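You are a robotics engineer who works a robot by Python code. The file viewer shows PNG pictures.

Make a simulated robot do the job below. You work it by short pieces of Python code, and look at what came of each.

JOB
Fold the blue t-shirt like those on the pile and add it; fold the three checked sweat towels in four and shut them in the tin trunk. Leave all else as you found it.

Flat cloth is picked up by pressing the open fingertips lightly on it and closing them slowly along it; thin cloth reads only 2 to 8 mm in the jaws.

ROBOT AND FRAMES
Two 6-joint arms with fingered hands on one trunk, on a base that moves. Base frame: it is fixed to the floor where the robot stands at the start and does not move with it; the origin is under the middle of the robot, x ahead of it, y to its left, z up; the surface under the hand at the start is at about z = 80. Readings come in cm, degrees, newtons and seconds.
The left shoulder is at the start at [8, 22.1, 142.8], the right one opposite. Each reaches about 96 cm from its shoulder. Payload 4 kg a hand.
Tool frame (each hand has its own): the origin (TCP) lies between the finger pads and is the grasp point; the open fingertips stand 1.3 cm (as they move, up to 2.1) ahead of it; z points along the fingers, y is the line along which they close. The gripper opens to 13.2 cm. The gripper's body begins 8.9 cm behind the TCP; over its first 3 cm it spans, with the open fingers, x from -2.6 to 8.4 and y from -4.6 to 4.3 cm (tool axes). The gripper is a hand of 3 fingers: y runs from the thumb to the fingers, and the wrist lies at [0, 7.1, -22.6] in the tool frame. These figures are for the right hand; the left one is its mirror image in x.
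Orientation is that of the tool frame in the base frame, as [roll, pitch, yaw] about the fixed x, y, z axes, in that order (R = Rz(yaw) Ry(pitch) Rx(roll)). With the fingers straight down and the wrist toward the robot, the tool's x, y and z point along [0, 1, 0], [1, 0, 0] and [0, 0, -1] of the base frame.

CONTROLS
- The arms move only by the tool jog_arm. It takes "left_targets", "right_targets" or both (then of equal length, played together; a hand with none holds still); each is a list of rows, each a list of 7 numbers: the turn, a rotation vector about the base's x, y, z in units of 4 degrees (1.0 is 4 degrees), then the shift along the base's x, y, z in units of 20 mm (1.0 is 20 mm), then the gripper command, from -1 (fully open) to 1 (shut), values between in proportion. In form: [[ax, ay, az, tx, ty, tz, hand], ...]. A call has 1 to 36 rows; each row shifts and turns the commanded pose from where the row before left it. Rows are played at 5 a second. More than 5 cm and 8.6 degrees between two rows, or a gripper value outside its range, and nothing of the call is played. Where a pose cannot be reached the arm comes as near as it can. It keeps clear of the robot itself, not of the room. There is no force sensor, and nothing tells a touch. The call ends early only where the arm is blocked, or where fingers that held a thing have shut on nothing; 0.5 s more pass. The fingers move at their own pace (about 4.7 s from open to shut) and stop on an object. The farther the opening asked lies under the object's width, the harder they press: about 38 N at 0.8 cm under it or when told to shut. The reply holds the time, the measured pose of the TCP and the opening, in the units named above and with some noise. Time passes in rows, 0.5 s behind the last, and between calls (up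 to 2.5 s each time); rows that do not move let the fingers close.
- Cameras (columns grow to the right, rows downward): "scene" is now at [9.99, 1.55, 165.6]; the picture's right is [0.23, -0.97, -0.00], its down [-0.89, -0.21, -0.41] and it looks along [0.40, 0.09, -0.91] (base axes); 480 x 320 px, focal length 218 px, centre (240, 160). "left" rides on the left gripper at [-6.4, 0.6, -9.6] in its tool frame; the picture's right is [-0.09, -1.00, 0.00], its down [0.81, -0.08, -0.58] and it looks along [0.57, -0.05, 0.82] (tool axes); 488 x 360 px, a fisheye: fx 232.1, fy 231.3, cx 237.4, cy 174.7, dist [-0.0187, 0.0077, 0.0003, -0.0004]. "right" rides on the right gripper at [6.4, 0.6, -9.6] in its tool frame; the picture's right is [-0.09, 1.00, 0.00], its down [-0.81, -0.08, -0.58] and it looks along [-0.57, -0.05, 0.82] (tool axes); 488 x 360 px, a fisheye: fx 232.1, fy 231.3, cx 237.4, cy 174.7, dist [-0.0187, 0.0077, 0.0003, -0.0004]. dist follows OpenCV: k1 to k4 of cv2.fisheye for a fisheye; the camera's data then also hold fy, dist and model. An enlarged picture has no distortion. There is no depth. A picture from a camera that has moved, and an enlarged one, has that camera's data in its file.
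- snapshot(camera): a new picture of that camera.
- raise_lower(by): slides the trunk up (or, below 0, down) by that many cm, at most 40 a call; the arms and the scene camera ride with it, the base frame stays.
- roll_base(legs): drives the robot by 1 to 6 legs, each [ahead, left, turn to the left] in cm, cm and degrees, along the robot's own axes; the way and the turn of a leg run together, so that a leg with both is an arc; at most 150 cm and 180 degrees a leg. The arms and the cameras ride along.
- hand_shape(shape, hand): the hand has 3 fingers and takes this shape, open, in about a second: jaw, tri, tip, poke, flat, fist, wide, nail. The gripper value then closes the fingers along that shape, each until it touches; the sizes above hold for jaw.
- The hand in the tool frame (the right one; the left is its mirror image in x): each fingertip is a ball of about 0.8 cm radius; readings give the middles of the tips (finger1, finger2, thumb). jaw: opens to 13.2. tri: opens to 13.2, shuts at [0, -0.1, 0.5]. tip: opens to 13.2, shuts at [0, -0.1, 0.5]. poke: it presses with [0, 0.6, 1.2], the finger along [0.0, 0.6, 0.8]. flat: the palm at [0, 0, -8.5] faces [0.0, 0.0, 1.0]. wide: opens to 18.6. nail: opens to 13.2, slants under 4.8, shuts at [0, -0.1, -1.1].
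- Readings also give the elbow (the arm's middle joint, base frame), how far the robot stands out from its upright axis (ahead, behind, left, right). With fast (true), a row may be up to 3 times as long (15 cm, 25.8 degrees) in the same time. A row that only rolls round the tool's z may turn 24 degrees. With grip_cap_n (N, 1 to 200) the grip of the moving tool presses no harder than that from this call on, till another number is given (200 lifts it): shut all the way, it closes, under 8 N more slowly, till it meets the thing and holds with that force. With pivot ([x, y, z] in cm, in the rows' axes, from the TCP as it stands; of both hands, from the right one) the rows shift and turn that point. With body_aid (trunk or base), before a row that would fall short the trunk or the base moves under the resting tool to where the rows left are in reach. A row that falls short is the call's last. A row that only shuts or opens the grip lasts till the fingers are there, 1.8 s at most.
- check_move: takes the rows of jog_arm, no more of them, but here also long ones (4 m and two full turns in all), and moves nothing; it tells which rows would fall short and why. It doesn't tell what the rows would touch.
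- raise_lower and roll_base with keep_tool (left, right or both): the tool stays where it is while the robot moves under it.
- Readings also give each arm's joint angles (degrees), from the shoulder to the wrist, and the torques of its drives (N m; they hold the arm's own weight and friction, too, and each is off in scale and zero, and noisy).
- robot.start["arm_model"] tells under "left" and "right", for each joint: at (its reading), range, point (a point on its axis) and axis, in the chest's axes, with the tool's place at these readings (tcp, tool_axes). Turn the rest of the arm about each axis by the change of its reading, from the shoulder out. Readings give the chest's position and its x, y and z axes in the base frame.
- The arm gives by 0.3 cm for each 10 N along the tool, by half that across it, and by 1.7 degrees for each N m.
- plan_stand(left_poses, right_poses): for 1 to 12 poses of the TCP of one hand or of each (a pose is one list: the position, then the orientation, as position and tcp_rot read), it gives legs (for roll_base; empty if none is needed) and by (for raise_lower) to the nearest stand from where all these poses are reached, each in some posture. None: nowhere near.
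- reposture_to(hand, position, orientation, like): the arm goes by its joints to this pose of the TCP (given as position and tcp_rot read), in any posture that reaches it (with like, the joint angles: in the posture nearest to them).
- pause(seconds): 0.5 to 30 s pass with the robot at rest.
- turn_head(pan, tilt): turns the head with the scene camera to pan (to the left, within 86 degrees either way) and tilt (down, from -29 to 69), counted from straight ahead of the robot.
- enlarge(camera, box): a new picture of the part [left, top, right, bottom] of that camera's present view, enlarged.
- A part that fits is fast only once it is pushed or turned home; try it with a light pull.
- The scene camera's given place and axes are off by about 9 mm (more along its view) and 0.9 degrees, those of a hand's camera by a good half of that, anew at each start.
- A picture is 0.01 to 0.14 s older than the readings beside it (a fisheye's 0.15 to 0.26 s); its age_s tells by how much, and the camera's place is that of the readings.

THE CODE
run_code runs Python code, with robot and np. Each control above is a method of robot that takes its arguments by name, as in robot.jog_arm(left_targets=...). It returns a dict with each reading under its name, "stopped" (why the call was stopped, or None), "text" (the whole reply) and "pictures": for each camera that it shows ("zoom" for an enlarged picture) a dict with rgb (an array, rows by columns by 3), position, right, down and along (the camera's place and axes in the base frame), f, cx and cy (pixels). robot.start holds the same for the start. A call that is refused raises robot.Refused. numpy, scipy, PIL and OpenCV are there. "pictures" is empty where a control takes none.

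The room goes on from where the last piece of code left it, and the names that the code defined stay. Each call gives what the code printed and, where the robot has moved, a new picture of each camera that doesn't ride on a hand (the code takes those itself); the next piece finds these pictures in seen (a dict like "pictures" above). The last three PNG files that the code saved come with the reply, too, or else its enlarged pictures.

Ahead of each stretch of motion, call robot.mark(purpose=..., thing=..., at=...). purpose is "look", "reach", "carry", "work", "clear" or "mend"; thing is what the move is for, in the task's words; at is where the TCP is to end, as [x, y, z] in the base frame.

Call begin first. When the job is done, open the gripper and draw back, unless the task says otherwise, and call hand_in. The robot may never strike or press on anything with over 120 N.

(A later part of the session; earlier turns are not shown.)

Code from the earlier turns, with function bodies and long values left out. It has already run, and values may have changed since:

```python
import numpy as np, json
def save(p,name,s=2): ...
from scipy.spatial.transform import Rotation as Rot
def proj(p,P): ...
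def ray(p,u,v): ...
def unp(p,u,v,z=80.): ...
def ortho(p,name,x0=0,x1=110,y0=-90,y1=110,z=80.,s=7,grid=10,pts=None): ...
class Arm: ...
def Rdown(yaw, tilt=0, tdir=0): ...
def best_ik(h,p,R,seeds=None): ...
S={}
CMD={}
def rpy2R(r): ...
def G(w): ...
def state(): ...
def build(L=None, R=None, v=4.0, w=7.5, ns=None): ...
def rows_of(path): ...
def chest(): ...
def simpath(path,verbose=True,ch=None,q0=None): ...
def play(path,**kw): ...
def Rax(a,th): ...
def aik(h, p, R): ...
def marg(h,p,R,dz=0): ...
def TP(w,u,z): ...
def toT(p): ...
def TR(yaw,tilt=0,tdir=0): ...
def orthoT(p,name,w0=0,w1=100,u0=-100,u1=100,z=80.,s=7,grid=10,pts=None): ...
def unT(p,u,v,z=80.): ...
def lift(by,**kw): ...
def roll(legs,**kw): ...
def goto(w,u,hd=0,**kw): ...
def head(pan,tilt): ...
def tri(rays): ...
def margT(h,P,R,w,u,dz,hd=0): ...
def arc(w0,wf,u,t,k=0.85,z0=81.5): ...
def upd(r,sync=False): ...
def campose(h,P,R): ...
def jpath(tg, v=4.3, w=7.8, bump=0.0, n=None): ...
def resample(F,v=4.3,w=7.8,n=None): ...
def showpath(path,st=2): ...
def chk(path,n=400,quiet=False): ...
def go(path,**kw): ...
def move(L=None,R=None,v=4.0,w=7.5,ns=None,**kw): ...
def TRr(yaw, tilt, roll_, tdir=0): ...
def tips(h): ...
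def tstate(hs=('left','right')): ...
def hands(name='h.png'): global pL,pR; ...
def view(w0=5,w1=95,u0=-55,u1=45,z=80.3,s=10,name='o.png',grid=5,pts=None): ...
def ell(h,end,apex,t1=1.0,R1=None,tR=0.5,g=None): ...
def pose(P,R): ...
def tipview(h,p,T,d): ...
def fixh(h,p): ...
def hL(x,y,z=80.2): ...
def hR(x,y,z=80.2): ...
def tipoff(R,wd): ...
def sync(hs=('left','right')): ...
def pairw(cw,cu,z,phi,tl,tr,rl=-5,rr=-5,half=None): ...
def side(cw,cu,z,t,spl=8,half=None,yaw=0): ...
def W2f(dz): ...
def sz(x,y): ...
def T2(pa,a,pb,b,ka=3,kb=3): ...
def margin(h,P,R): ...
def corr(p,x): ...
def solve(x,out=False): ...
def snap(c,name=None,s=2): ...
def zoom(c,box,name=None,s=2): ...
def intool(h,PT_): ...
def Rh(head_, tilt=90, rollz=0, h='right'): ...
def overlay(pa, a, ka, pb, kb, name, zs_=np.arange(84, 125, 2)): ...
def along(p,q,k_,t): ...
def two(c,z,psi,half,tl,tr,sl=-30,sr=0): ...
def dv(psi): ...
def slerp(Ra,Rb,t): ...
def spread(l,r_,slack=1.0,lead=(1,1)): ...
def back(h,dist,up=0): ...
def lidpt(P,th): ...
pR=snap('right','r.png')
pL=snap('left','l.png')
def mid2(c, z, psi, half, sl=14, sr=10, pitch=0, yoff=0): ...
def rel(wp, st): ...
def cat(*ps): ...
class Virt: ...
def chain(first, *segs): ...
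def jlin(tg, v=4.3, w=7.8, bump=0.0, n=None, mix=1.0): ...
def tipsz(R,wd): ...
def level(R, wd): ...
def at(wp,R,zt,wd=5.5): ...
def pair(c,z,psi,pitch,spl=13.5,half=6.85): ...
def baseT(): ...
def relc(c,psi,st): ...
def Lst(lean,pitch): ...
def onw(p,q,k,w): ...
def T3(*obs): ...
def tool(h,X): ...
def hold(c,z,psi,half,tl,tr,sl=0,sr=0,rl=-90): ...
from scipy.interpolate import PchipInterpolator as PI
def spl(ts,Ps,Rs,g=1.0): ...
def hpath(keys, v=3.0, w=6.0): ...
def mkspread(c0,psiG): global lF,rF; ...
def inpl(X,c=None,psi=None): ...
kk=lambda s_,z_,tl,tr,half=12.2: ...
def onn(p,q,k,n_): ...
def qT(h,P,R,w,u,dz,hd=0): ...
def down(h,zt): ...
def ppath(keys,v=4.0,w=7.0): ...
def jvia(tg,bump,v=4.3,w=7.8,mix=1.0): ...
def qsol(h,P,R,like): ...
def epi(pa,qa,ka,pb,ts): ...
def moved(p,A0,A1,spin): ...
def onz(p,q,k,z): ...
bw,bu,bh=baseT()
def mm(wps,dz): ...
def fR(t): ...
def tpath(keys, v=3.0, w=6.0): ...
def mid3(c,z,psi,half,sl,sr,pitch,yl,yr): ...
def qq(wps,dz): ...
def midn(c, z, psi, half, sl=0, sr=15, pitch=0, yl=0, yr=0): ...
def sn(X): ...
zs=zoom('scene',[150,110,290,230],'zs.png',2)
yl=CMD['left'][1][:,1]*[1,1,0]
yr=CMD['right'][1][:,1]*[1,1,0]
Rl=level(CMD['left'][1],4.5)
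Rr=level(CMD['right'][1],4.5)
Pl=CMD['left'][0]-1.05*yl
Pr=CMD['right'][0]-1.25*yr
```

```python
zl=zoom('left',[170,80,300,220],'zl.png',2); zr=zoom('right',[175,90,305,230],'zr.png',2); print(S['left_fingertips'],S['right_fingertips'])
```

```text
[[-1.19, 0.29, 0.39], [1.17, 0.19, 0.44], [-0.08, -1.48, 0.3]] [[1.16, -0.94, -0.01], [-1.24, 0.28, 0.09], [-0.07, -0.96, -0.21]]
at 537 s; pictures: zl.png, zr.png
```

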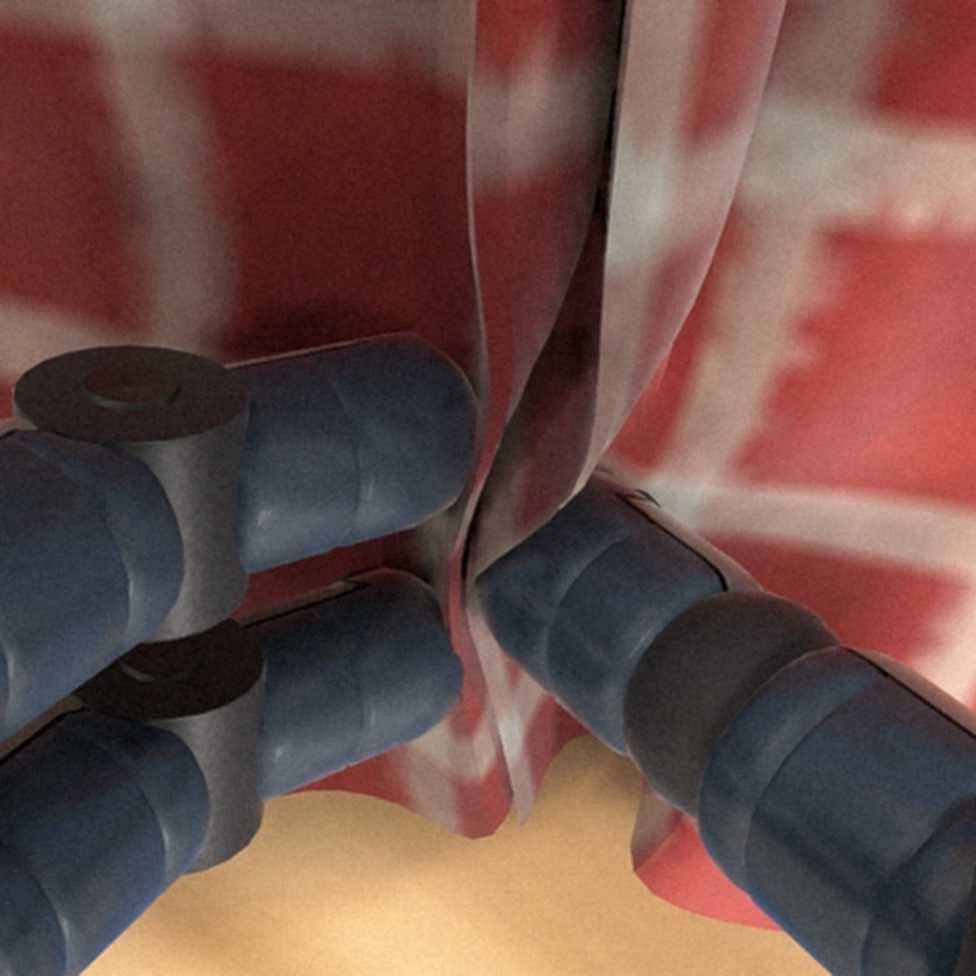

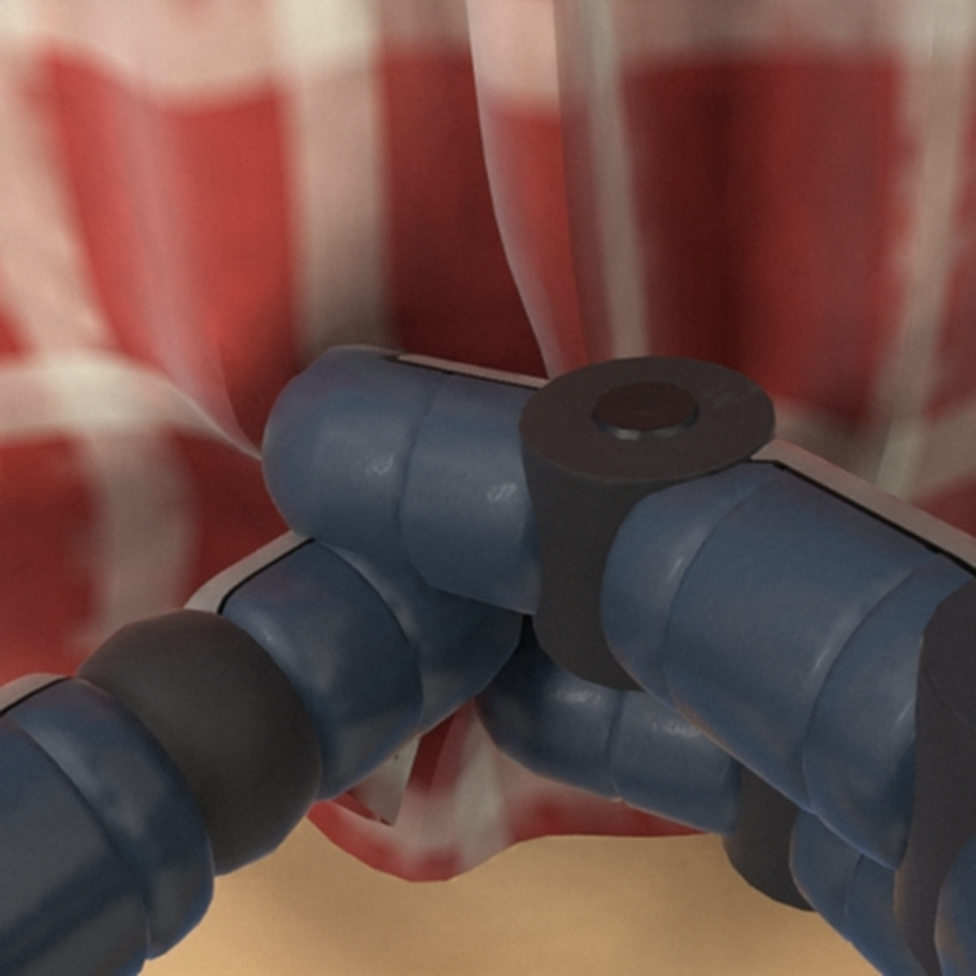

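```python
def edg(c,z,psi,half,lean=0,yl=180,yr=180,ll=None):
    # close along the line psi; lean tips the fingers toward psi+90
    d=dv(psi); c=np.array(c,float)
    return (TP(*(c-d*half),z),TR(psi+yl,lean if ll is None else ll,psi+90),None),(TP(*(c+d*half),z),TR(psi+yr,lean,psi+90),None)
cE=np.array([53.3,-7.4])
for dz in (-2,1,4):
    for ll in (0,10,20):
        w_=edg(cE,81.3,-136,13.2,0,ll=ll); w2=edg(cE,81.3,-136,13.2,0,0,0,ll=ll)
        print(dz,ll,mm(w_,dz),qq(w_,dz),'| thumb far',mm(w2,dz),qq(w2,dz))
c=np.array([59.,-11]); psi=-55; d=dv(psi+90)
for nm,w_ in dict(a=edg(cE,95,-136,13,0,ll=10),b=edg((56,-7.5),102,-128,13,15),c=edg((63,-6),106,-95,13,30),far=edg(c+13*d,105,psi,13,35),near=edg(c-10*d,83,psi,13,35)).items():
    print(nm,mm(w_,12),qq(w_,12))
```

```text
-2 0 [3, -18] [(3, 47, 27, -112, 44), (-37, 77, -6, -133, -9)] | thumb far [46, 3] [(-8, 78, -33, -69, -123), (-34, 103, 7, -58, 169)]
-2 10 [3, -18] [(6, 56, 32, -112, 39), (-37, 77, -6, -133, -9)] | thumb far [50, 3] [(-5, 84, -27, -62, -122), (-34, 103, 7, -58, 169)]
-2 20 [5, -18] [(9, 61, 38, -110, 32), (-37, 77, -6, -133, -9)] | thumb far [50, 3] [(-1, 87, -20, -53, -122), (-34, 103, 7, -58, 169)]
1 0 [9, -12] [(3, 37, 26, -106, 40), (-37, 71, -5, -127, -8)] | thumb far [51, 4] [(-8, 72, -34, -64, -120), (-34, 98, 7, -53, 168)]
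1 10 [9, -12] [(6, 48, 31, -106, 35), (-37, 71, -5, -127, -8)] | thumb far [53, 4] [(-5, 78, -28, -57, -119), (-34, 98, 7, -53, 168)]
1 20 [10, -12] [(9, 53, 37, -105, 28), (-37, 71, -5, -127, -8)] | thumb far [53, 4] [(-1, 82, -21, -49, -119), (-34, 98, 7, -53, 168)]
4 0 [-99, -7] [None, (-37, 64, -5, -122, -8)] | thumb far [51, 5] [(-8, 65, -36, -60, -116), (-34, 93, 8, -48, 167)]
4 10 [16, -7] [(6, 37, 30, -99, 31), (-37, 64, -5, -122, -8)] | thumb far [56, 5] [(-5, 72, -30, -53, -116), (-34, 93, 8, -48, 167)]
4 20 [16, -7] [(9, 44, 36, -99, 24), (-37, 64, -5, -122, -8)] | thumb far [55, 5] [(-1, 76, -23, -44, -117), (-34, 93, 8, -48, 167)]
a [4, -17] [(6, 56, 32, -111, 39), (-37, 76, -6, -132, -9)]
b [-1, -22] [(9, 71, 40, -116, 49), (-40, 84, -28, -137, -20)]
c [21, 8] [(15, 96, 48, -94, 68), (-36, 83, -50, -107, -52)]
far [40, 47] [(3, 107, 22, -60, 105), (-25, 61, -41, -60, -75)]
near [11, 53] [(-31, 86, -24, -18, 161), (-19, 67, -54, -39, -57)]
at 537 s; pictures: none, as the robot has not moved
```

```python
print('F1',onz(zs,(487,108),2,80.3).round(1),onz(pL,(52,268),1.75,80.3).round(1),onz(pL,(85,303),1.75,80.3).round(1))
F2=onz(pR,(1650-854,325),1.75,80.3); print('F2',F2.round(1),onz(pR,(1678-854,160),1.75,80.3).round(1))
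F1=np.array([76.8,-13.3])
for dz in (-4,-1,2,4):
    print(dz,[(yaw,tl,round(margT('left',TP(74.5,-13,81.3),TR(yaw,tl,yaw-90),bw,bu,dz,bh))) for yaw in (145,155,165) for tl in (0,12)],qT('left',TP(74.5,-13,81.3),TR(150),bw,bu,dz,bh),
      'R',round(margT('right',TP(55.5,-30.5,81.3),TR(-95),bw,bu,dz,bh)),qT('right',TP(55.5,-30.5,81.3),TR(-95),bw,bu,dz,bh))
```

```text
F1 [76.9 -8.8 80.3] [ 75.3 -10.4  80.3] [75.7 -7.7 80.3]
F2 [ 56.4 -31.2  80.3] [ 61.9 -24.5  80.3]
-4 [(145, 0, 25), (145, 12, 18), (155, 0, 10), (155, 12, 1), (165, 0, -6), (165, 12, -1)] [-13.  38.   0.  45.  16. -45. 155.] R 25 [ -4.  10.   0.  89.  40. -90. 103.]
-1 [(145, 0, 19), (145, 12, 19), (155, 0, 12), (155, 12, 0), (165, 0, -6), (165, 12, 3)] [-13.  41.   0.  34.  19. -38. 151.] R 29 [ -4.  10.   0.  84.  40. -86.  99.]
2 [(145, 0, -99), (145, 12, 13), (155, 0, -99), (155, 12, -3), (165, 0, -99), (165, 12, -99)] None R 33 [ -4.  10.   0.  78.  40. -82.  96.]
4 [(145, 0, -99), (145, 12, -99), (155, 0, -99), (155, 12, -99), (165, 0, -99), (165, 12, -99)] None R 35 [ -4.  11.   0.  74.  40. -80.  94.]
at 537 s; pictures: none, as the robot has not moved
```

```python
print('N1',onz(pL,(720,402),1.75,80.3).round(1),onz(pL,(775,320),1.75,80.3).round(1),onz(pL,(650,382),1.75,80.3).round(1))
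print('N2',[onz(pR,(q[0]-854,q[1]),1.75,80.3).round(1).tolist() for q in [(875,330),(950,362),(1050,360),(857,280)]],[onz(zs,q,2,80.3).round(1).tolist() for q in [(313,596),(400,600),(283,546)]])
for (w_b,u_b) in [(bw,bu),(bw,-8),(bw,2)]:
  for dz in (4,9,15.4):
    print((round(w_b),round(u_b)),dz,'L',round(margT('left',TP(48,12,81.3),TR(-91),w_b,u_b,dz,0)),qT('left',TP(48,12,81.3),TR(-91),w_b,u_b,dz,0),'R',[round(margT('right',TP(35,-3,81.3),TR(y),w_b,u_b,dz,0)) for y in (-25,-1)],qT('right',TP(35,-3,81.3),TR(-1),w_b,u_b,dz,0))
```

```text
N1 [51.6 19.6 80.3] [47.6 14.1 80.3] [55.3 13.7 80.3]
N2 [[30.8, -0.6, 80.3], [33.1, -5.7, 80.3], [37.3, -10.0, 80.3], [32.9, 1.2, 80.3]] [[32.2, 1.6, 80.3], [32.0, -4.9, 80.3], [35.9, 4.4, 80.3]]
(2, -19) 4 L 30 [  3.  -0.   0.  87. -40. -85. -91.] R [20, 9] [ -50.   20.    0.   61.   32. -106.   53.]
(2, -19) 9 L 37 [  3.   2.   0.  77. -41. -78. -85.] R [28, 18] [-50.  24.   0.  46.  30. -97.  47.]
(2, -19) 15.4 L 45 [  3.   6.   0.  59. -44. -69. -76.] R [7, -99] None
(2, -8) 4 L 19 [-14.   1.   0.  85. -39. -96. -78.] R [11, 0] [ -40.    6.    0.   80.   28. -115.   47.]
(2, -8) 9 L 26 [-14.   3.   0.  75. -39. -89. -73.] R [18, 8] [ -40.    8.    0.   68.   26. -107.   42.]
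(2, -8) 15.4 L 36 [-14.   8.   0.  57. -40. -79. -64.] R [29, 21] [-40.  14.   0.  48.  25. -94.  36.]
(2, 2) 4 L 12 [ -27.    7.    0.   79.  -37. -103.  -67.] R [2, -7] [ -28.   -3.    0.   90.   22. -122.   35.]
(2, 2) 9 L 20 [-27.   9.   0.  67. -36. -95. -61.] R [10, 1] [ -28.   -1.    0.   79.   20. -114.   31.]
(2, 2) 15.4 L 31 [-27.  15.   0.  47. -36. -84. -53.] R [20, 13] [ -28.    4.    0.   62.   19. -102.   27.]
at 537 s; pictures: none, as the robot has not moved
```

```python
robot.mark(purpose='clear',thing='red checked towel',at=(CMD['right'][0]+[0,0,5]).round(1).tolist())
move(L=[(CMD['left'][0]+[0,0,.5],None,G(2.8))],R=[(CMD['right'][0]+[0,0,.5],None,G(2.8))],ns=[5]); lift(4.8)
lq=(TP(51.6,17.1,85),level(TR(-91),2.2),G(2.8)); rq=(TP(33.2,-2.6,85),level(TR(-8),2),G(2.2))
p=jlin({'left':lq,'right':rq},bump=1.5); ok,res=simpath(p)
robot.mark(purpose='reach',thing='red checked towel, corners of its near hem',at=TP(33.2,-2.6,81.3).round(1).tolist())
if ok and chk(p): play(p)
tstate(); hands()
```

```text
left rows 7 maxerr 0.01 bad [] qmin [  -7.    7.    0.   58.  -39. -104.  -95.] qmax [  9.  23.   0.  77. -28. -79. -44.] end [  9.   7.   0.  77. -39. -79. -95.] step 10
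right rows 7 maxerr 0.00 bad [] qmin [ -51.    7.    0.   65.   34. -101.   61.] qmax [-31.  16.   0.  80.  37. -95.  68.] end [ -51.   16.    0.   65.   34. -101.   61.] step 5
every row is in reach
left T [51.59 17.05 85.03] cmd-meas [ 0.01  0.05 -0.03] w 2.81 tipz [83.78 83.75 83.76] tq [-0.62, 16.34, -0.67, 7.09, -0.45, -0.05, -0.06]
right T [33.18 -2.64 85.06] cmd-meas [ 0.02  0.04 -0.06] w 2.24 tipz [83.81 83.78 83.86] tq [-0.17, 20.69, -0.37, 8.91, 0.48, -0.35, -0.24]
at 543 s; pictures: scene, h.png
```

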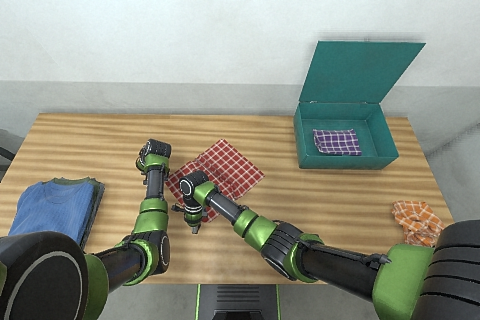

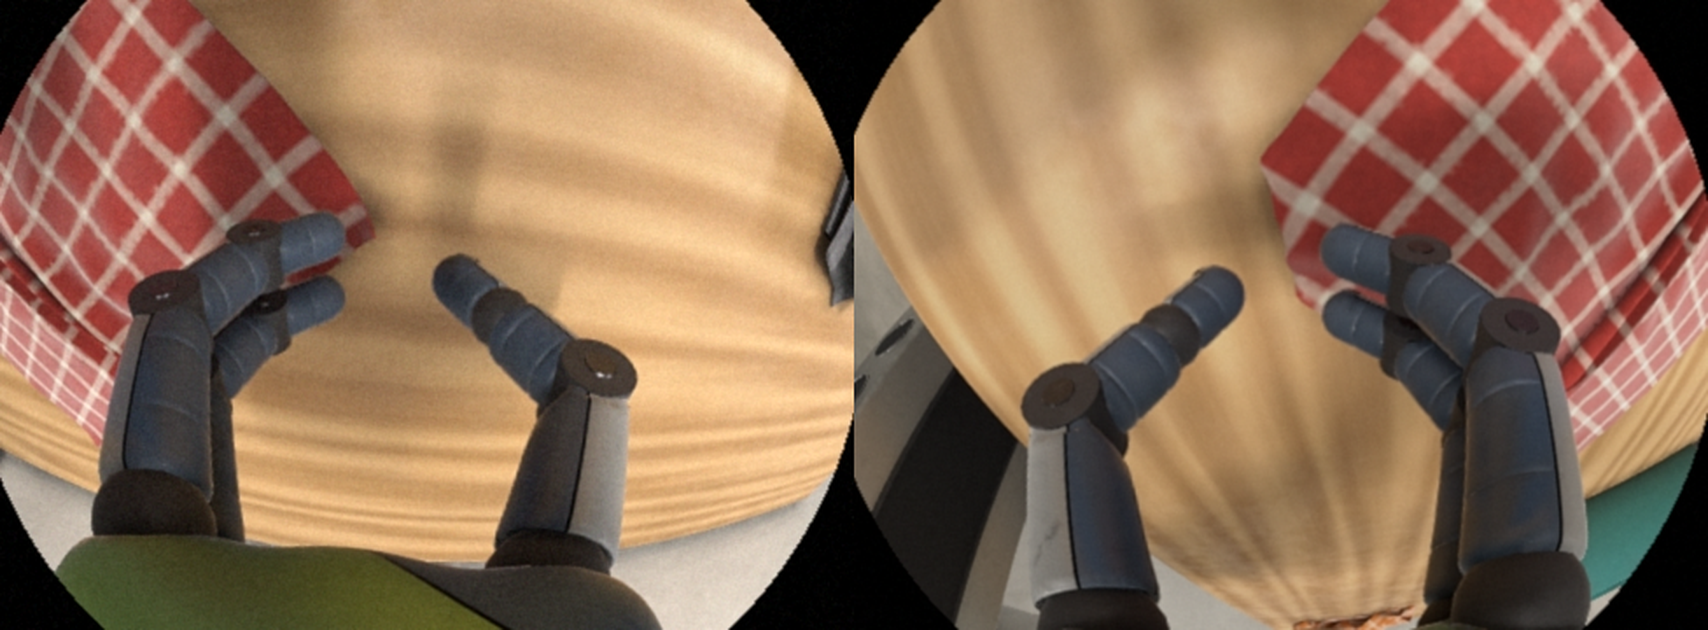

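```python
zl=zoom('left',[130,60,290,220],'zl.png',2); zr=zoom('right',[180,60,340,220],'zr.png',2)
print('L',[onz(pL,q,1.75,80.25).round(1).tolist() for q in [(375,238),(367,208),(325,147),(190,5),(300,278)]])
print('R',[onz(pR,(q[0]-854,q[1]),1.75,80.35).round(1).tolist() for q in [(1260,160),(1298,295),(1312,308),(1380,10)]])
```

```text
L [[52.5, 16.2, 80.2], [51.1, 15.8, 80.2], [48.6, 14.1, 80.2], [42.1, 8.1, 80.2], [54.8, 12.7, 80.2]]
R [[33.1, 0.3, 80.4], [33.3, -5.9, 80.4], [33.8, -6.7, 80.4], [38.5, 5.1, 80.4]]
at 543 s; pictures: zl.png, zr.png
```

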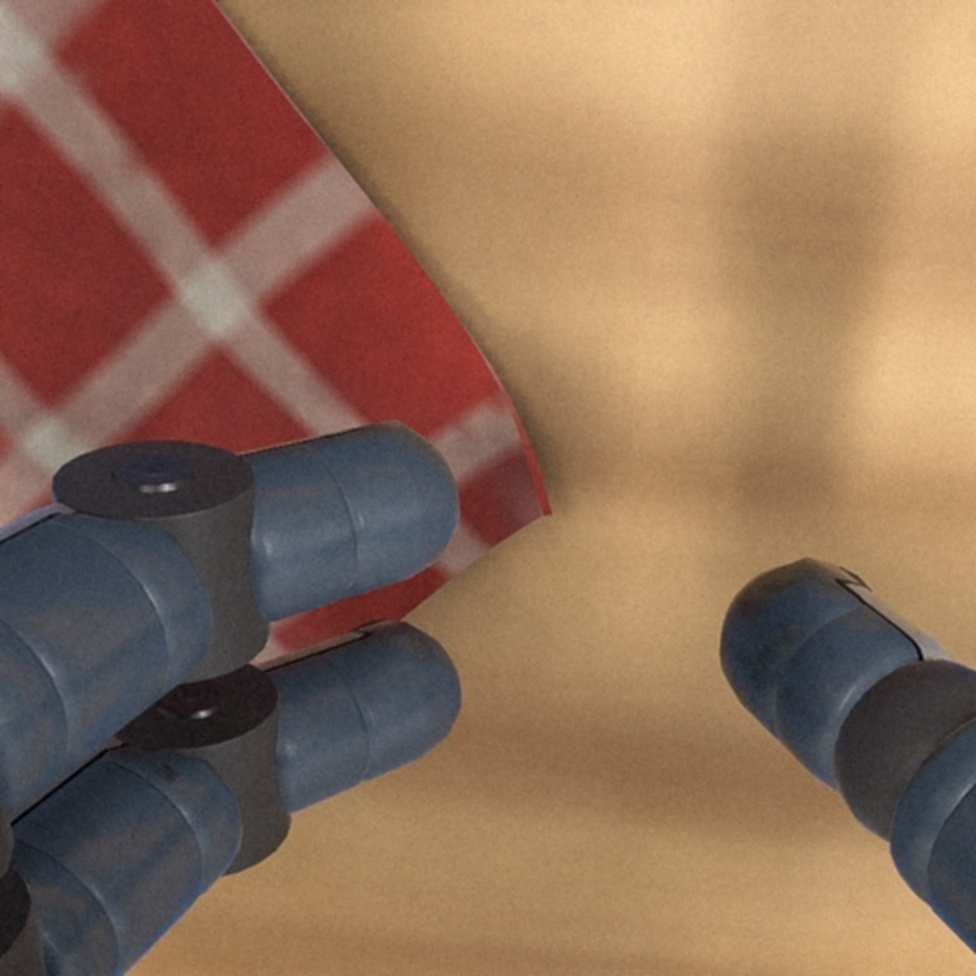

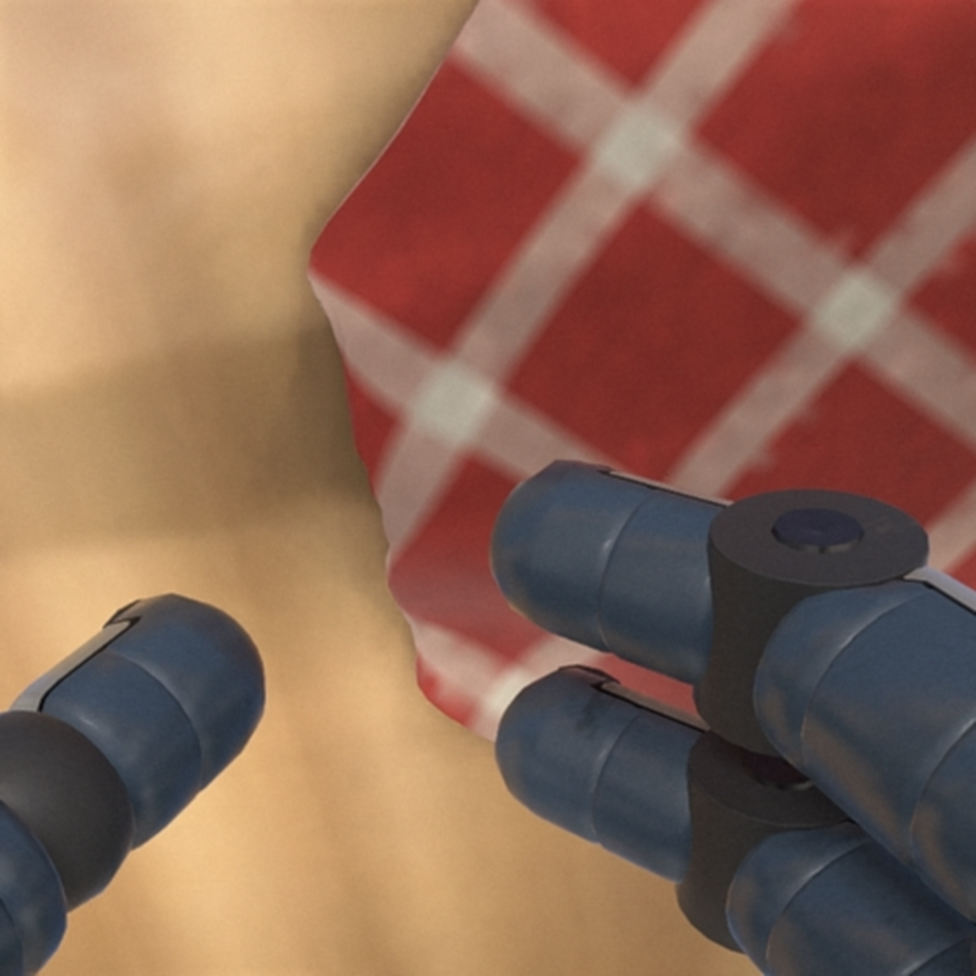

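```python
Pl=TP(51.9,14.5,0); Pl[2]=down('left',79.95)[2]; Pr=TP(34.45,-2.8,0); Pr[2]=down('right',79.95)[2]
move(L=[(Pl+[0,0,2],None,G(3.0)),(Pl,None,None)],R=[(Pr+[0,0,2],None,G(2.6)),(Pr,None,None)],v=[2,1.1]); tstate(); hands('h0.png')
ok=move(L=[(None,None,1.0),None],R=[(None,None,1.0),None],ns=[1,2]); tstate(); hands()
```

```text
left T [51.86 14.37 81.45] cmd-meas [ 0.04  0.13 -0.25] w 3.04 tipz [80.22 80.17 80.17] tq [-0.12, 14.8, -0.17, 6.03, 0.11, 0.17, 0.17]
right T [34.39 -2.85 81.47] cmd-meas [ 0.06  0.05 -0.3 ] w 2.66 tipz [80.23 80.19 80.2 ] tq [-0.06, 19.04, -0.28, 5.26, 0.11, 0.04, -0.23]
left T [51.89 14.38 81.29] cmd-meas [ 0.01  0.12 -0.09] w 0.0 tipz [80.49 80.48 80.9 ] tq [-0.13, 15.72, -0.26, 6.62, -0.5, -0.12, -0.05]
right T [34.55 -2.69 81.55] cmd-meas [-0.1  -0.11 -0.38] w 0.0 tipz [80.18 80.19 80.36] tq [-0.51, 15.4, -0.3, 4.43, 0.09, -0.27, 0.0]
at 548 s; pictures: scene, h0.png, h.png
```

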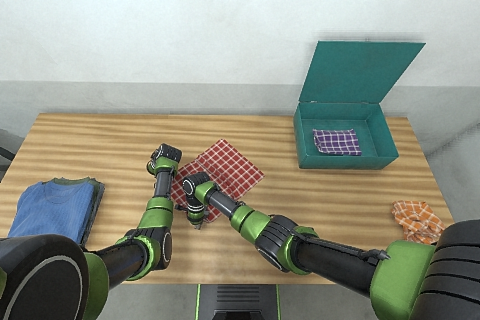

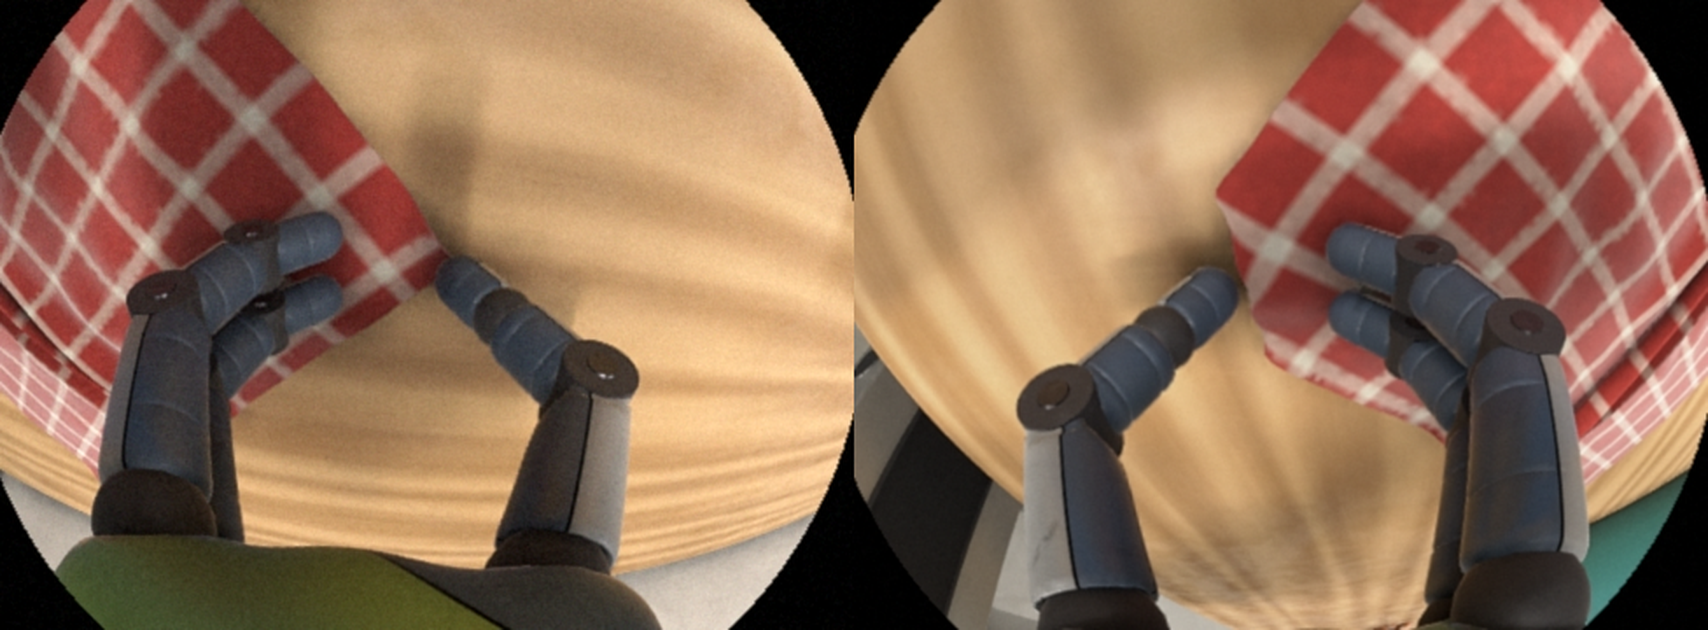

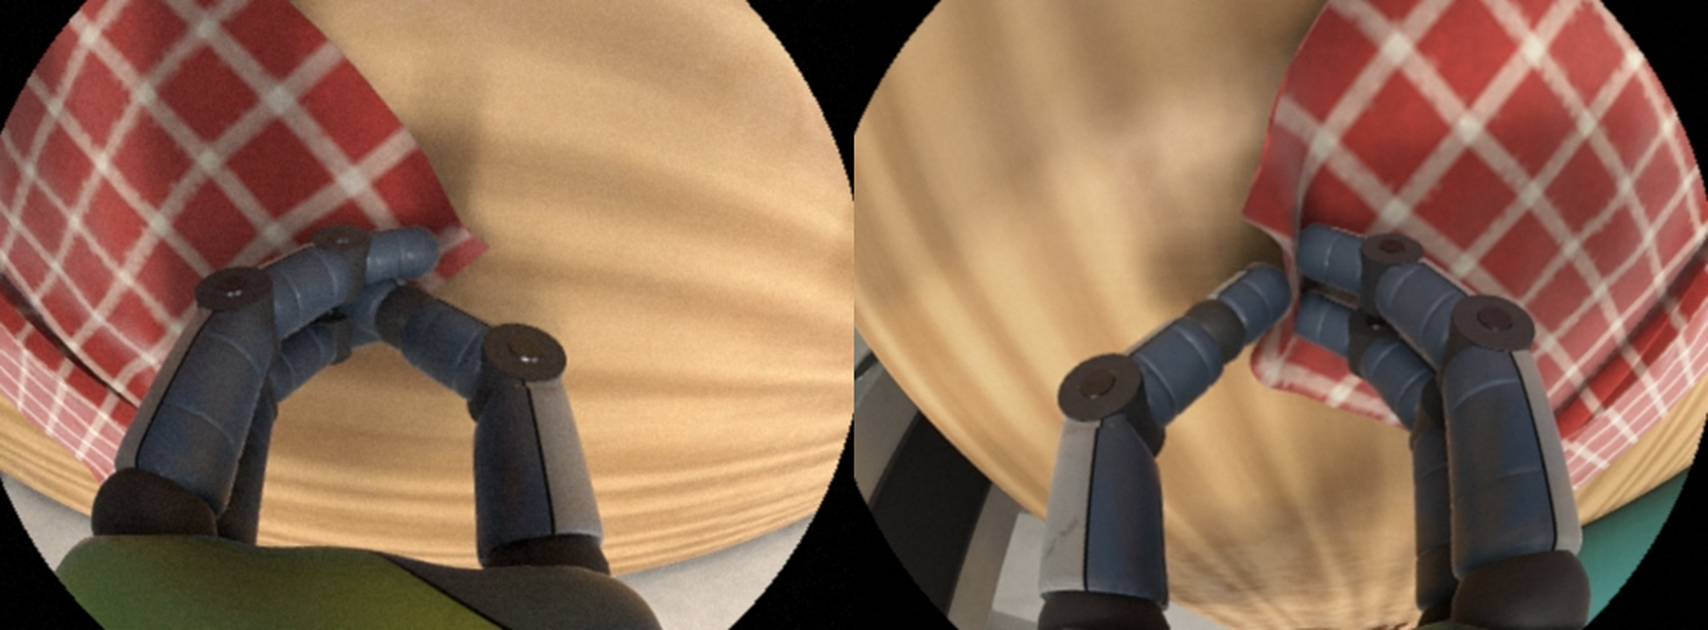

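```python
tip=onz(pL,(488,246),1.75,80.4); print(tip.round(1),onz(pL,(420,150),1.75,80.3).round(1),onz(pL,(440,280),1.75,80.3).round(1))
Rl=level(TR(-94),2.2); Rl=Rl@Rax([1,0,0],np.radians(-2.0)); print(tipsz(Rl,3.2),tipsz(Rl,1.0))
```

```text
[50.8 17.6 80.4] [47.9 15.1 80.3] [52.4 16.2 80.3]
[-1.16524877 -1.16524877 -1.35889888] [-1.22665243 -1.22665243 -1.29749523]
at 548 s; pictures: none, as the robot has not moved
```

```python
Rl=level(TR(-91),2.2)@Rax([1,0,0],np.radians(-1.5))
robot.mark(purpose='mend',thing='red checked towel: pinch the missed corner again',at=TP(50.6,14.2,81.1).round(1).tolist())
move(L=[(CMD['left'][0]+[0,0,1.4],None,None),(TP(50.6,14.2,82.6),Rl,G(3.2))],ns=[1,7])
move(L=[(down('left',79.75),None,None)],v=0.9); tstate(('left',)); hands('h0.png')
ok=move(L=[(None,None,1.0),None],ns=[10,2]); tstate(); hands()
```

```text
left T [50.6  14.17 81.5 ] cmd-meas [ 0.    0.03 -0.48] w 3.15 tipz [80.21 80.24 80.16] tq [-0.65, 10.65, -0.69, 3.6, 0.81, 0.15, 0.07]
left T [50.53 14.03 81.19] cmd-meas [ 0.07  0.17 -0.17] w 0.42 tipz [80.41 80.22 80.69] tq [0.55, 13.13, -1.08, 7.04, -0.63, 0.04, 0.07]
right T [34.54 -2.71 81.56] cmd-meas [-0.09 -0.09 -0.39] w 0.0 tipz [80.2  80.2  80.37] tq [-0.62, 15.27, 0.34, 4.8, 0.03, -0.26, -0.03]
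at 556 s; pictures: scene, h0.png, h.png
```

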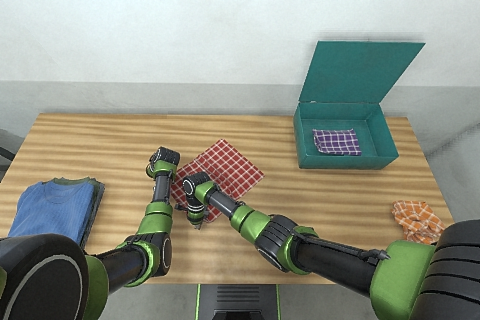

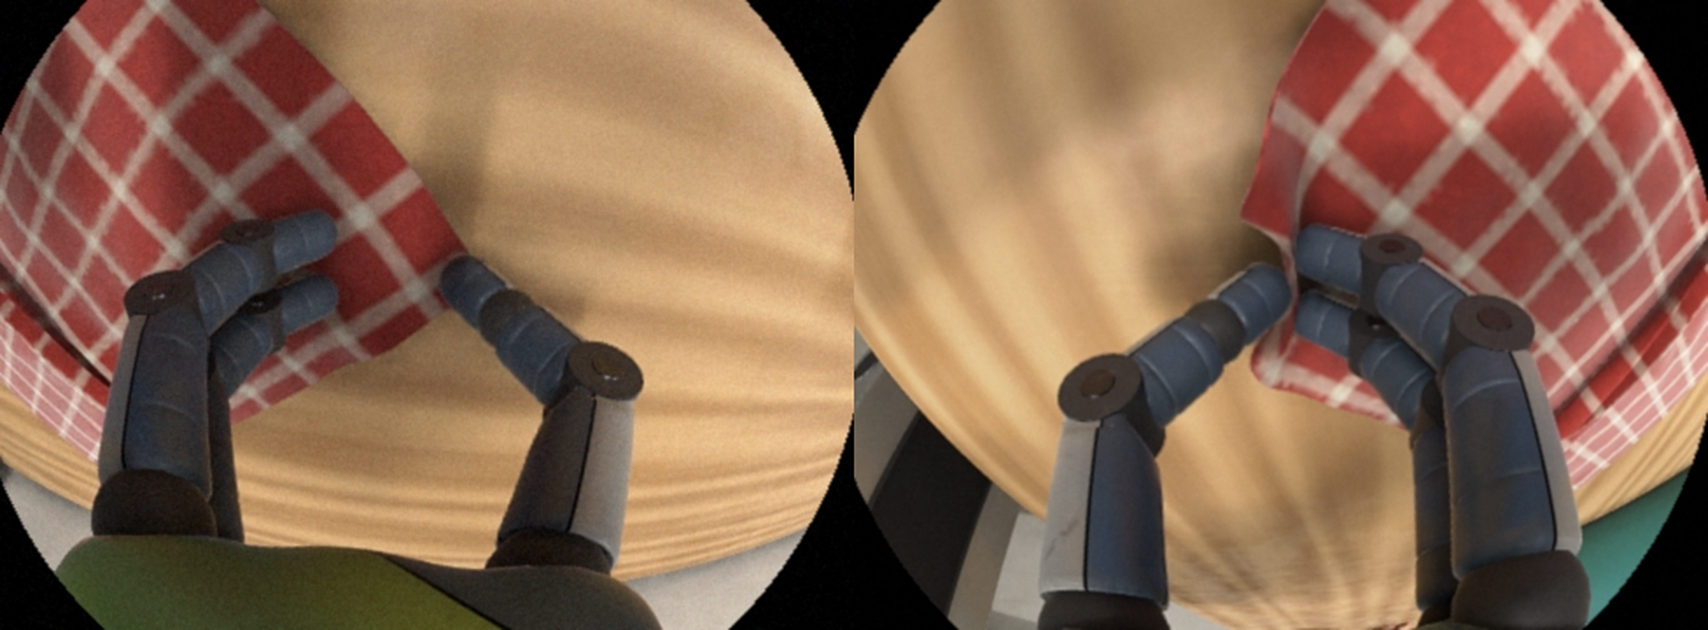

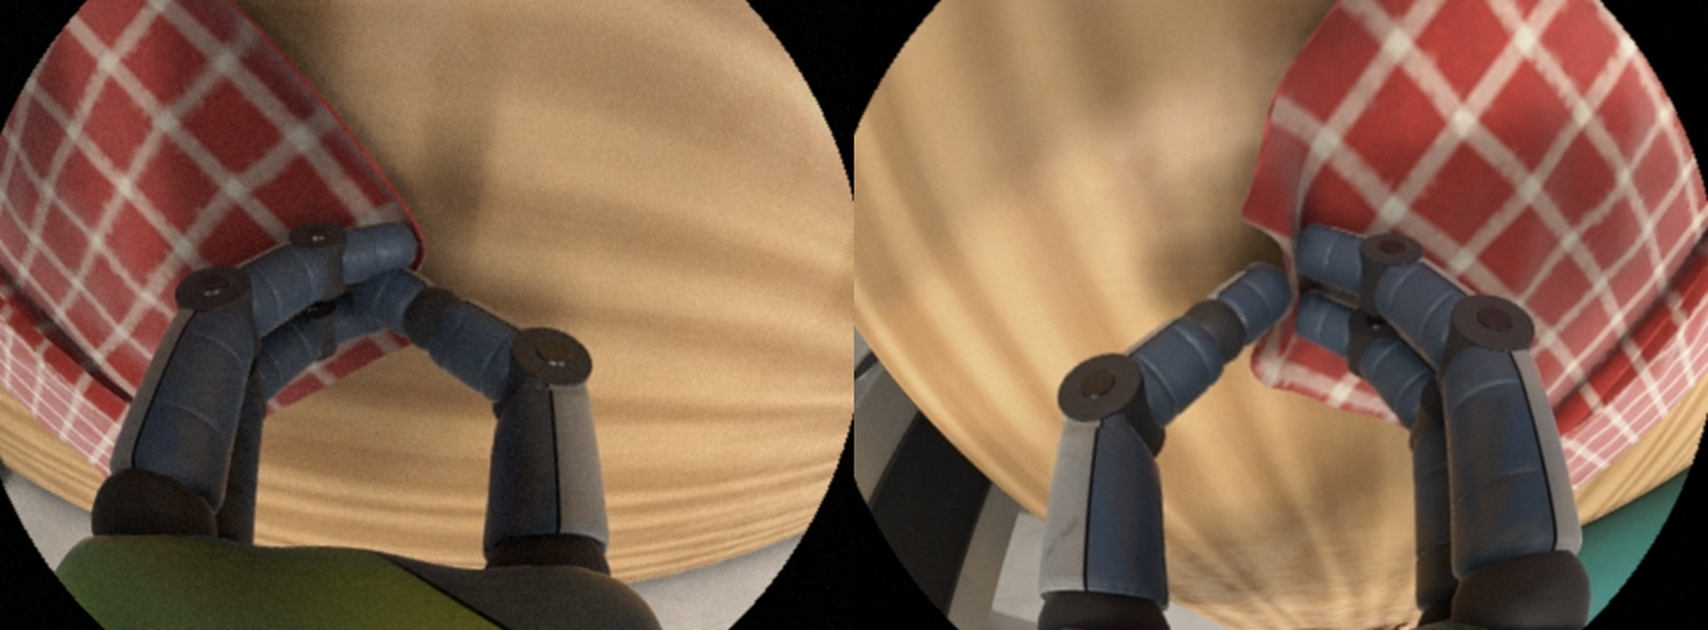

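```python
zl=zoom('left',[165,95,285,215],'zl.png',2); print(S['left_fingertips'],S['left_gripper_width'])
```

```text
[[-1.19, -0.02, -0.03], [1.25, 0.28, 0.19], [0.03, 0.2, -0.29]] 0.42
at 556 s; pictures: zl.png
```

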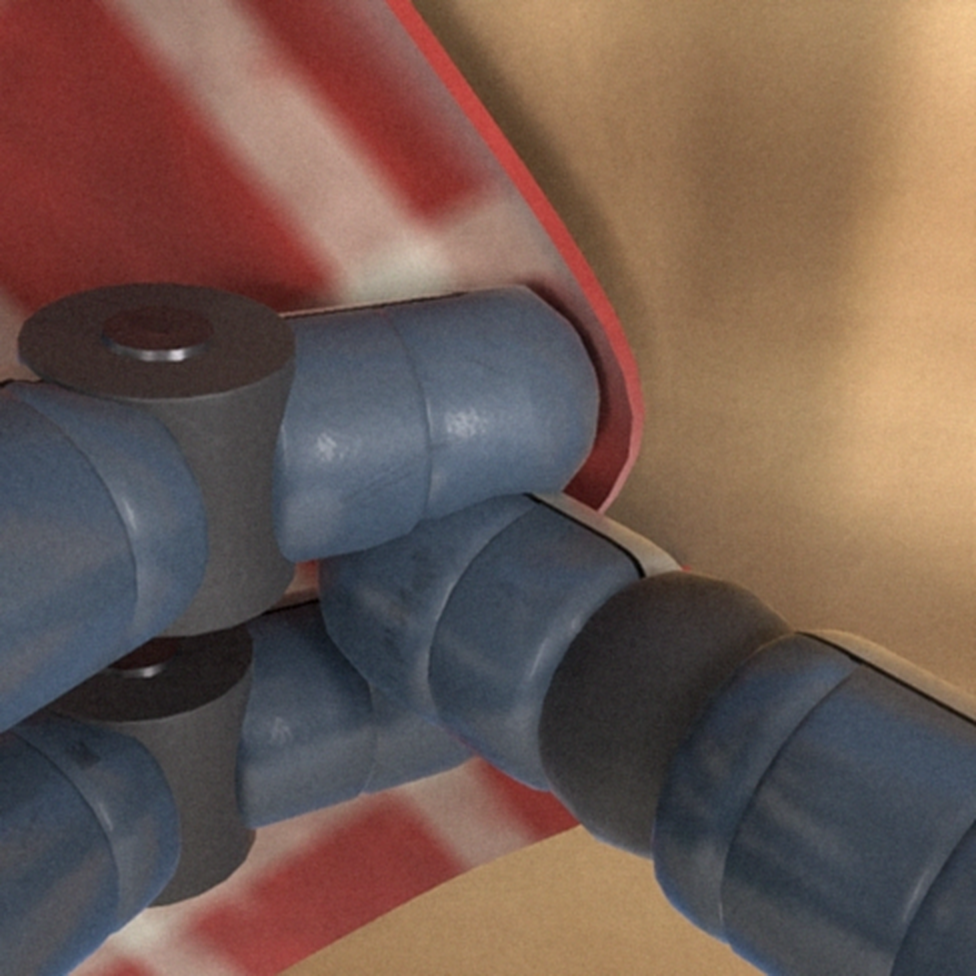

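```python
robot.mark(purpose='work',thing='red checked towel: lift it by its hem corners',at=(CMD['right'][0]+[0,0,2.8]).round(1).tolist())
move(L=[(CMD['left'][0]+[0,0,2.6],None,None)],R=[(CMD['right'][0]+[0,0,2.6],None,None)],v=0.9); tstate(); hands(); zl=zoom('left',[145,75,305,235],'zl.png',2)
```

```text
left T [50.55 14.11 83.69] cmd-meas [ 0.05  0.09 -0.07] w 0.34 tipz [82.92 82.74 83.19] tq [-0.53, 14.75, -0.11, 7.47, -0.45, -0.1, -0.1]
right T [34.41 -2.86 83.81] cmd-meas [ 0.04  0.06 -0.04] w 0.0 tipz [82.48 82.34 82.62] tq [-1.58, 20.21, -0.09, 8.48, 0.48, -0.42, -0.17]
at 557 s; pictures: scene, h.png, zl.png
```

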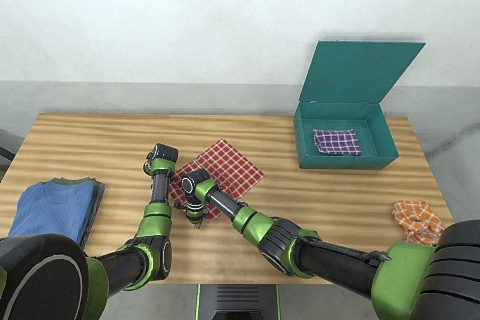

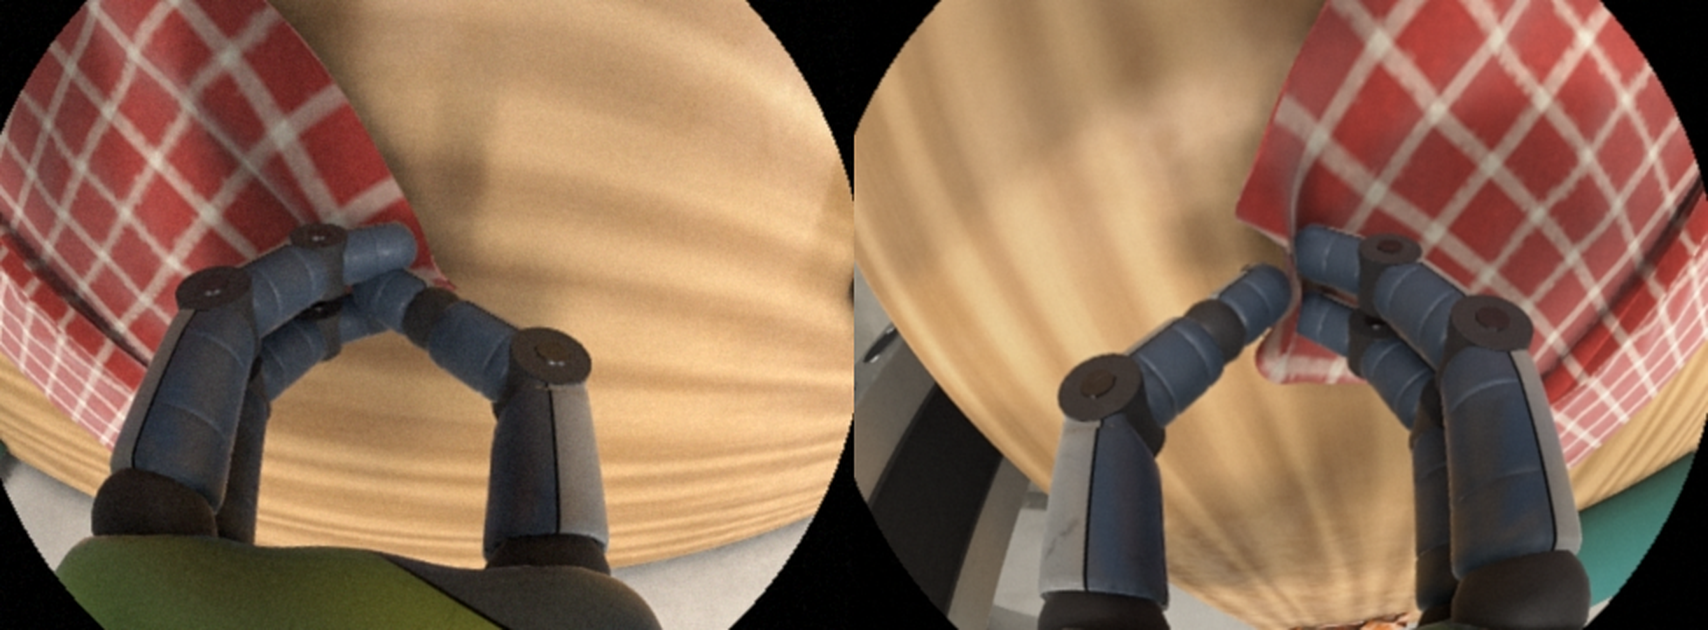

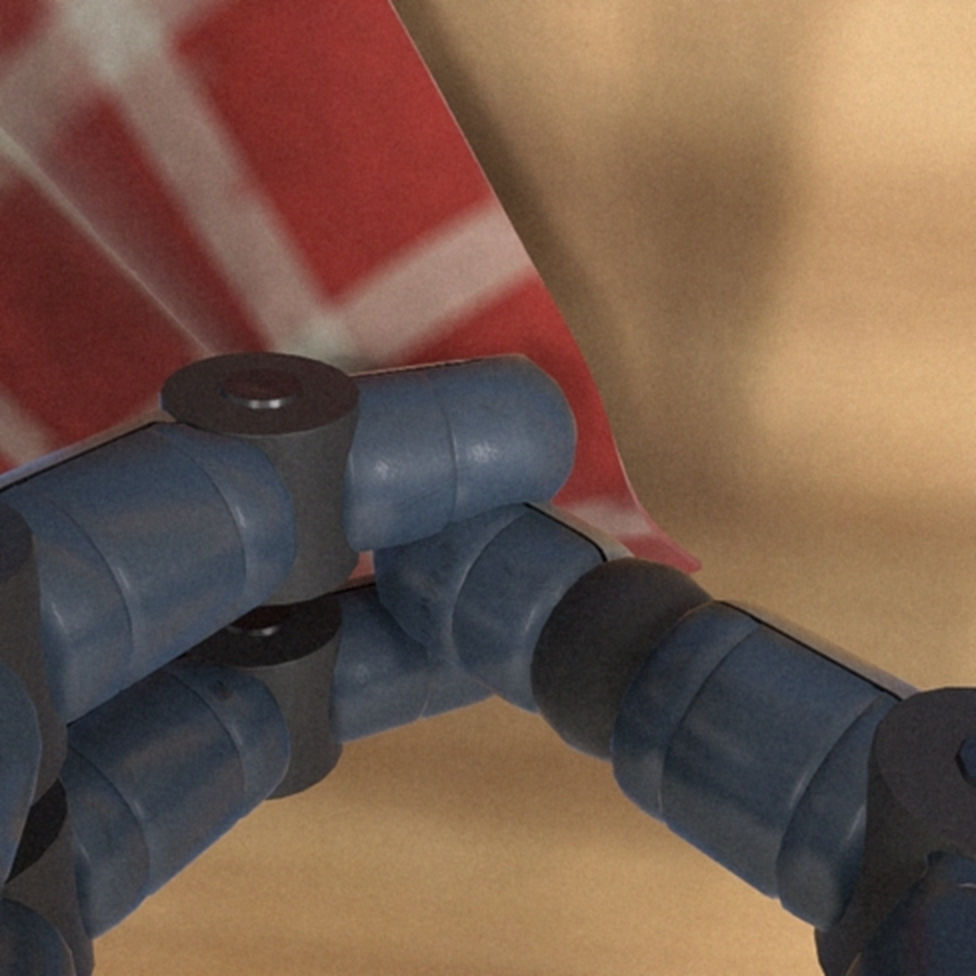

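```python
def tkeys(keys,v=3.0,w=6.0):
    # keys: (cw,cu,z,psi,half,tl,tr,sl,sr); starts from the commanded pose, fading its offset
    keys=[np.array(k,float) for k in keys]; f=lambda k:two(k[:2],*k[2:])
    d=np.r_[0,np.cumsum([np.linalg.norm((b-a)*[1,1,1,.25,1,.1,.1,.1,.1]) for a,b in zip(keys,keys[1:])])]; d/=d[-1]
    K=PI(d,np.array(keys)); F={}
    for j,h in enumerate(('left','right')):
        p0=f(keys[0])[j]; dp=CMD[h][0]-p0[0]; dr=Rot.from_matrix(CMD[h][1]@p0[1].T).as_rotvec()
        def fn(t,j=j,dp=dp,dr=dr,g0=CMD[h][2]):
            p=f(K(t))[j]; a=max(0,1-t/d[1])
            return [p[0]+dp*a,Rot.from_rotvec(dr*a).as_matrix()@p[1],g0]
        F[h]=fn
    return resample(F,v,w)
psiG=39; c0=np.array([55.,-15.5]); d_=dv(psiG)
keysU=[(42.5,5.6,90.3,-43.6,11.7,0,0,-47,35),(47,1,100,-42,11.7,25,25,-42,32),(53,-6,114,-35,11.7,52,52,-35,28),(55,-12,126,-10,11.7,70,70,-30,22),(*(c0-2*d_),127,39,11.7,78,78,-30,12)]
for k in keysU+[(*(c0+s*d_),z,39,11.7,t,t,-30,12) for s,z,t in [(1,121,76),(10,113,70),(24,99.5,62),(14,96,58),(2,83.4,50)]]:
    w_=two(k[:2],*k[2:]); print(np.round(k[:4]),mm(w_,15.4),qq(w_,15.4))
```

```text
[ 42.   6.  90. -44.] [35, 16] [(5, 77, -41, -80, -89), (-50, 58, 34, -99, 58)]
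[ 47   1 100 -42] [19, 9] [(12, 87, -15, -96, -98), (-52, 93, 14, -106, 66)]
[ 53  -6 114 -35] [3, 4] [(16, 97, 13, -112, -81), (-50, 119, -11, -111, 53)]
[ 55 -12 126 -10] [5, 9] [(14, 128, 26, -110, -41), (-29, 138, -9, -103, 13)]
[ 53. -17. 127.  39.] [2, 16] [(-42, 145, -29, -98, 39), (2, 121, 29, -99, -40)]
[ 56. -15. 121.  39.] [10, 24] [(-34, 137, -23, -87, 37), (-1, 111, 26, -91, -42)]
[ 63.  -9. 113.  39.] [25, 35] [(-13, 122, -11, -79, 21), (-9, 86, 19, -80, -41)]
[ 74.  -0. 100.  39.] [48, -99] [(4, 85, -2, -67, 5), None]
[66. -7. 96. 39.] [47, 23] [(-6, 92, -5, -68, 15), (-14, 37, 13, -56, -43)]
[ 57. -14.  83.  39.] [57, 10] [(-22, 74, -6, -58, 33), (-9, 24, 9, -45, -47)]
at 557 s; pictures: none, as the robot has not moved
```

```python
for psi in (33,39):
  for cc in [(55,-15.5),(53,-20),(55,-22),(52,-16)]:
    for sl,sr in ((-40,0),(-45,8)):
        c=np.array(cc,float); d=dv(psi)
        out=[mm(two(c+s*d,z,psi,11.7,t,t+2,sl,sr),15.4) for s,z,t in [(-2,126,78),(24,99.5,68),(2,83.4,52)]]
        print(psi,cc,sl,sr,out,'pick2',mm(mid2(c+11*d,80.8,psi-180,7,5,20),3))
```

```text
33 (55, -15.5) -40 0 [[-1, 19], [57, -99], [57, 27]] pick2 [7, 43]
33 (55, -15.5) -45 8 [[-1, 21], [56, -99], [57, 24]] pick2 [7, 43]
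33 (53, -20) -40 0 [[0, 16], [57, 20], [56, 36]] pick2 [22, 43]
33 (53, -20) -45 8 [[-1, 19], [56, 12], [56, 33]] pick2 [22, 43]
33 (55, -22) -40 0 [[4, 19], [58, 6], [57, 31]] pick2 [-99, 46]
33 (55, -22) -45 8 [[2, 20], [57, -99], [57, 27]] pick2 [-99, 46]
33 (52, -16) -40 0 [[-3, 14], [56, 19], [53, 37]] pick2 [29, 41]
33 (52, -16) -45 8 [[-4, 17], [55, 11], [53, 35]] pick2 [29, 41]
39 (55, -15.5) -40 0 [[0, 23], [57, -99], [56, 20]] pick2 [23, 47]
39 (55, -15.5) -45 8 [[-1, 21], [56, -99], [56, 14]] pick2 [23, 47]
39 (53, -20) -40 0 [[2, 19], [57, 13], [56, 31]] pick2 [32, 48]
39 (53, -20) -45 8 [[0, 18], [56, -99], [55, 27]] pick2 [32, 48]
39 (55, -22) -40 0 [[5, 21], [57, -99], [57, 24]] pick2 [20, 50]
39 (55, -22) -45 8 [[4, 17], [57, -99], [58, 18]] pick2 [20, 50]
39 (52, -16) -40 0 [[-2, 18], [56, 10], [52, 32]] pick2 [37, 45]
39 (52, -16) -45 8 [[-3, 20], [55, -99], [52, 29]] pick2 [37, 45]
at 557 s; pictures: none, as the robot has not moved
```

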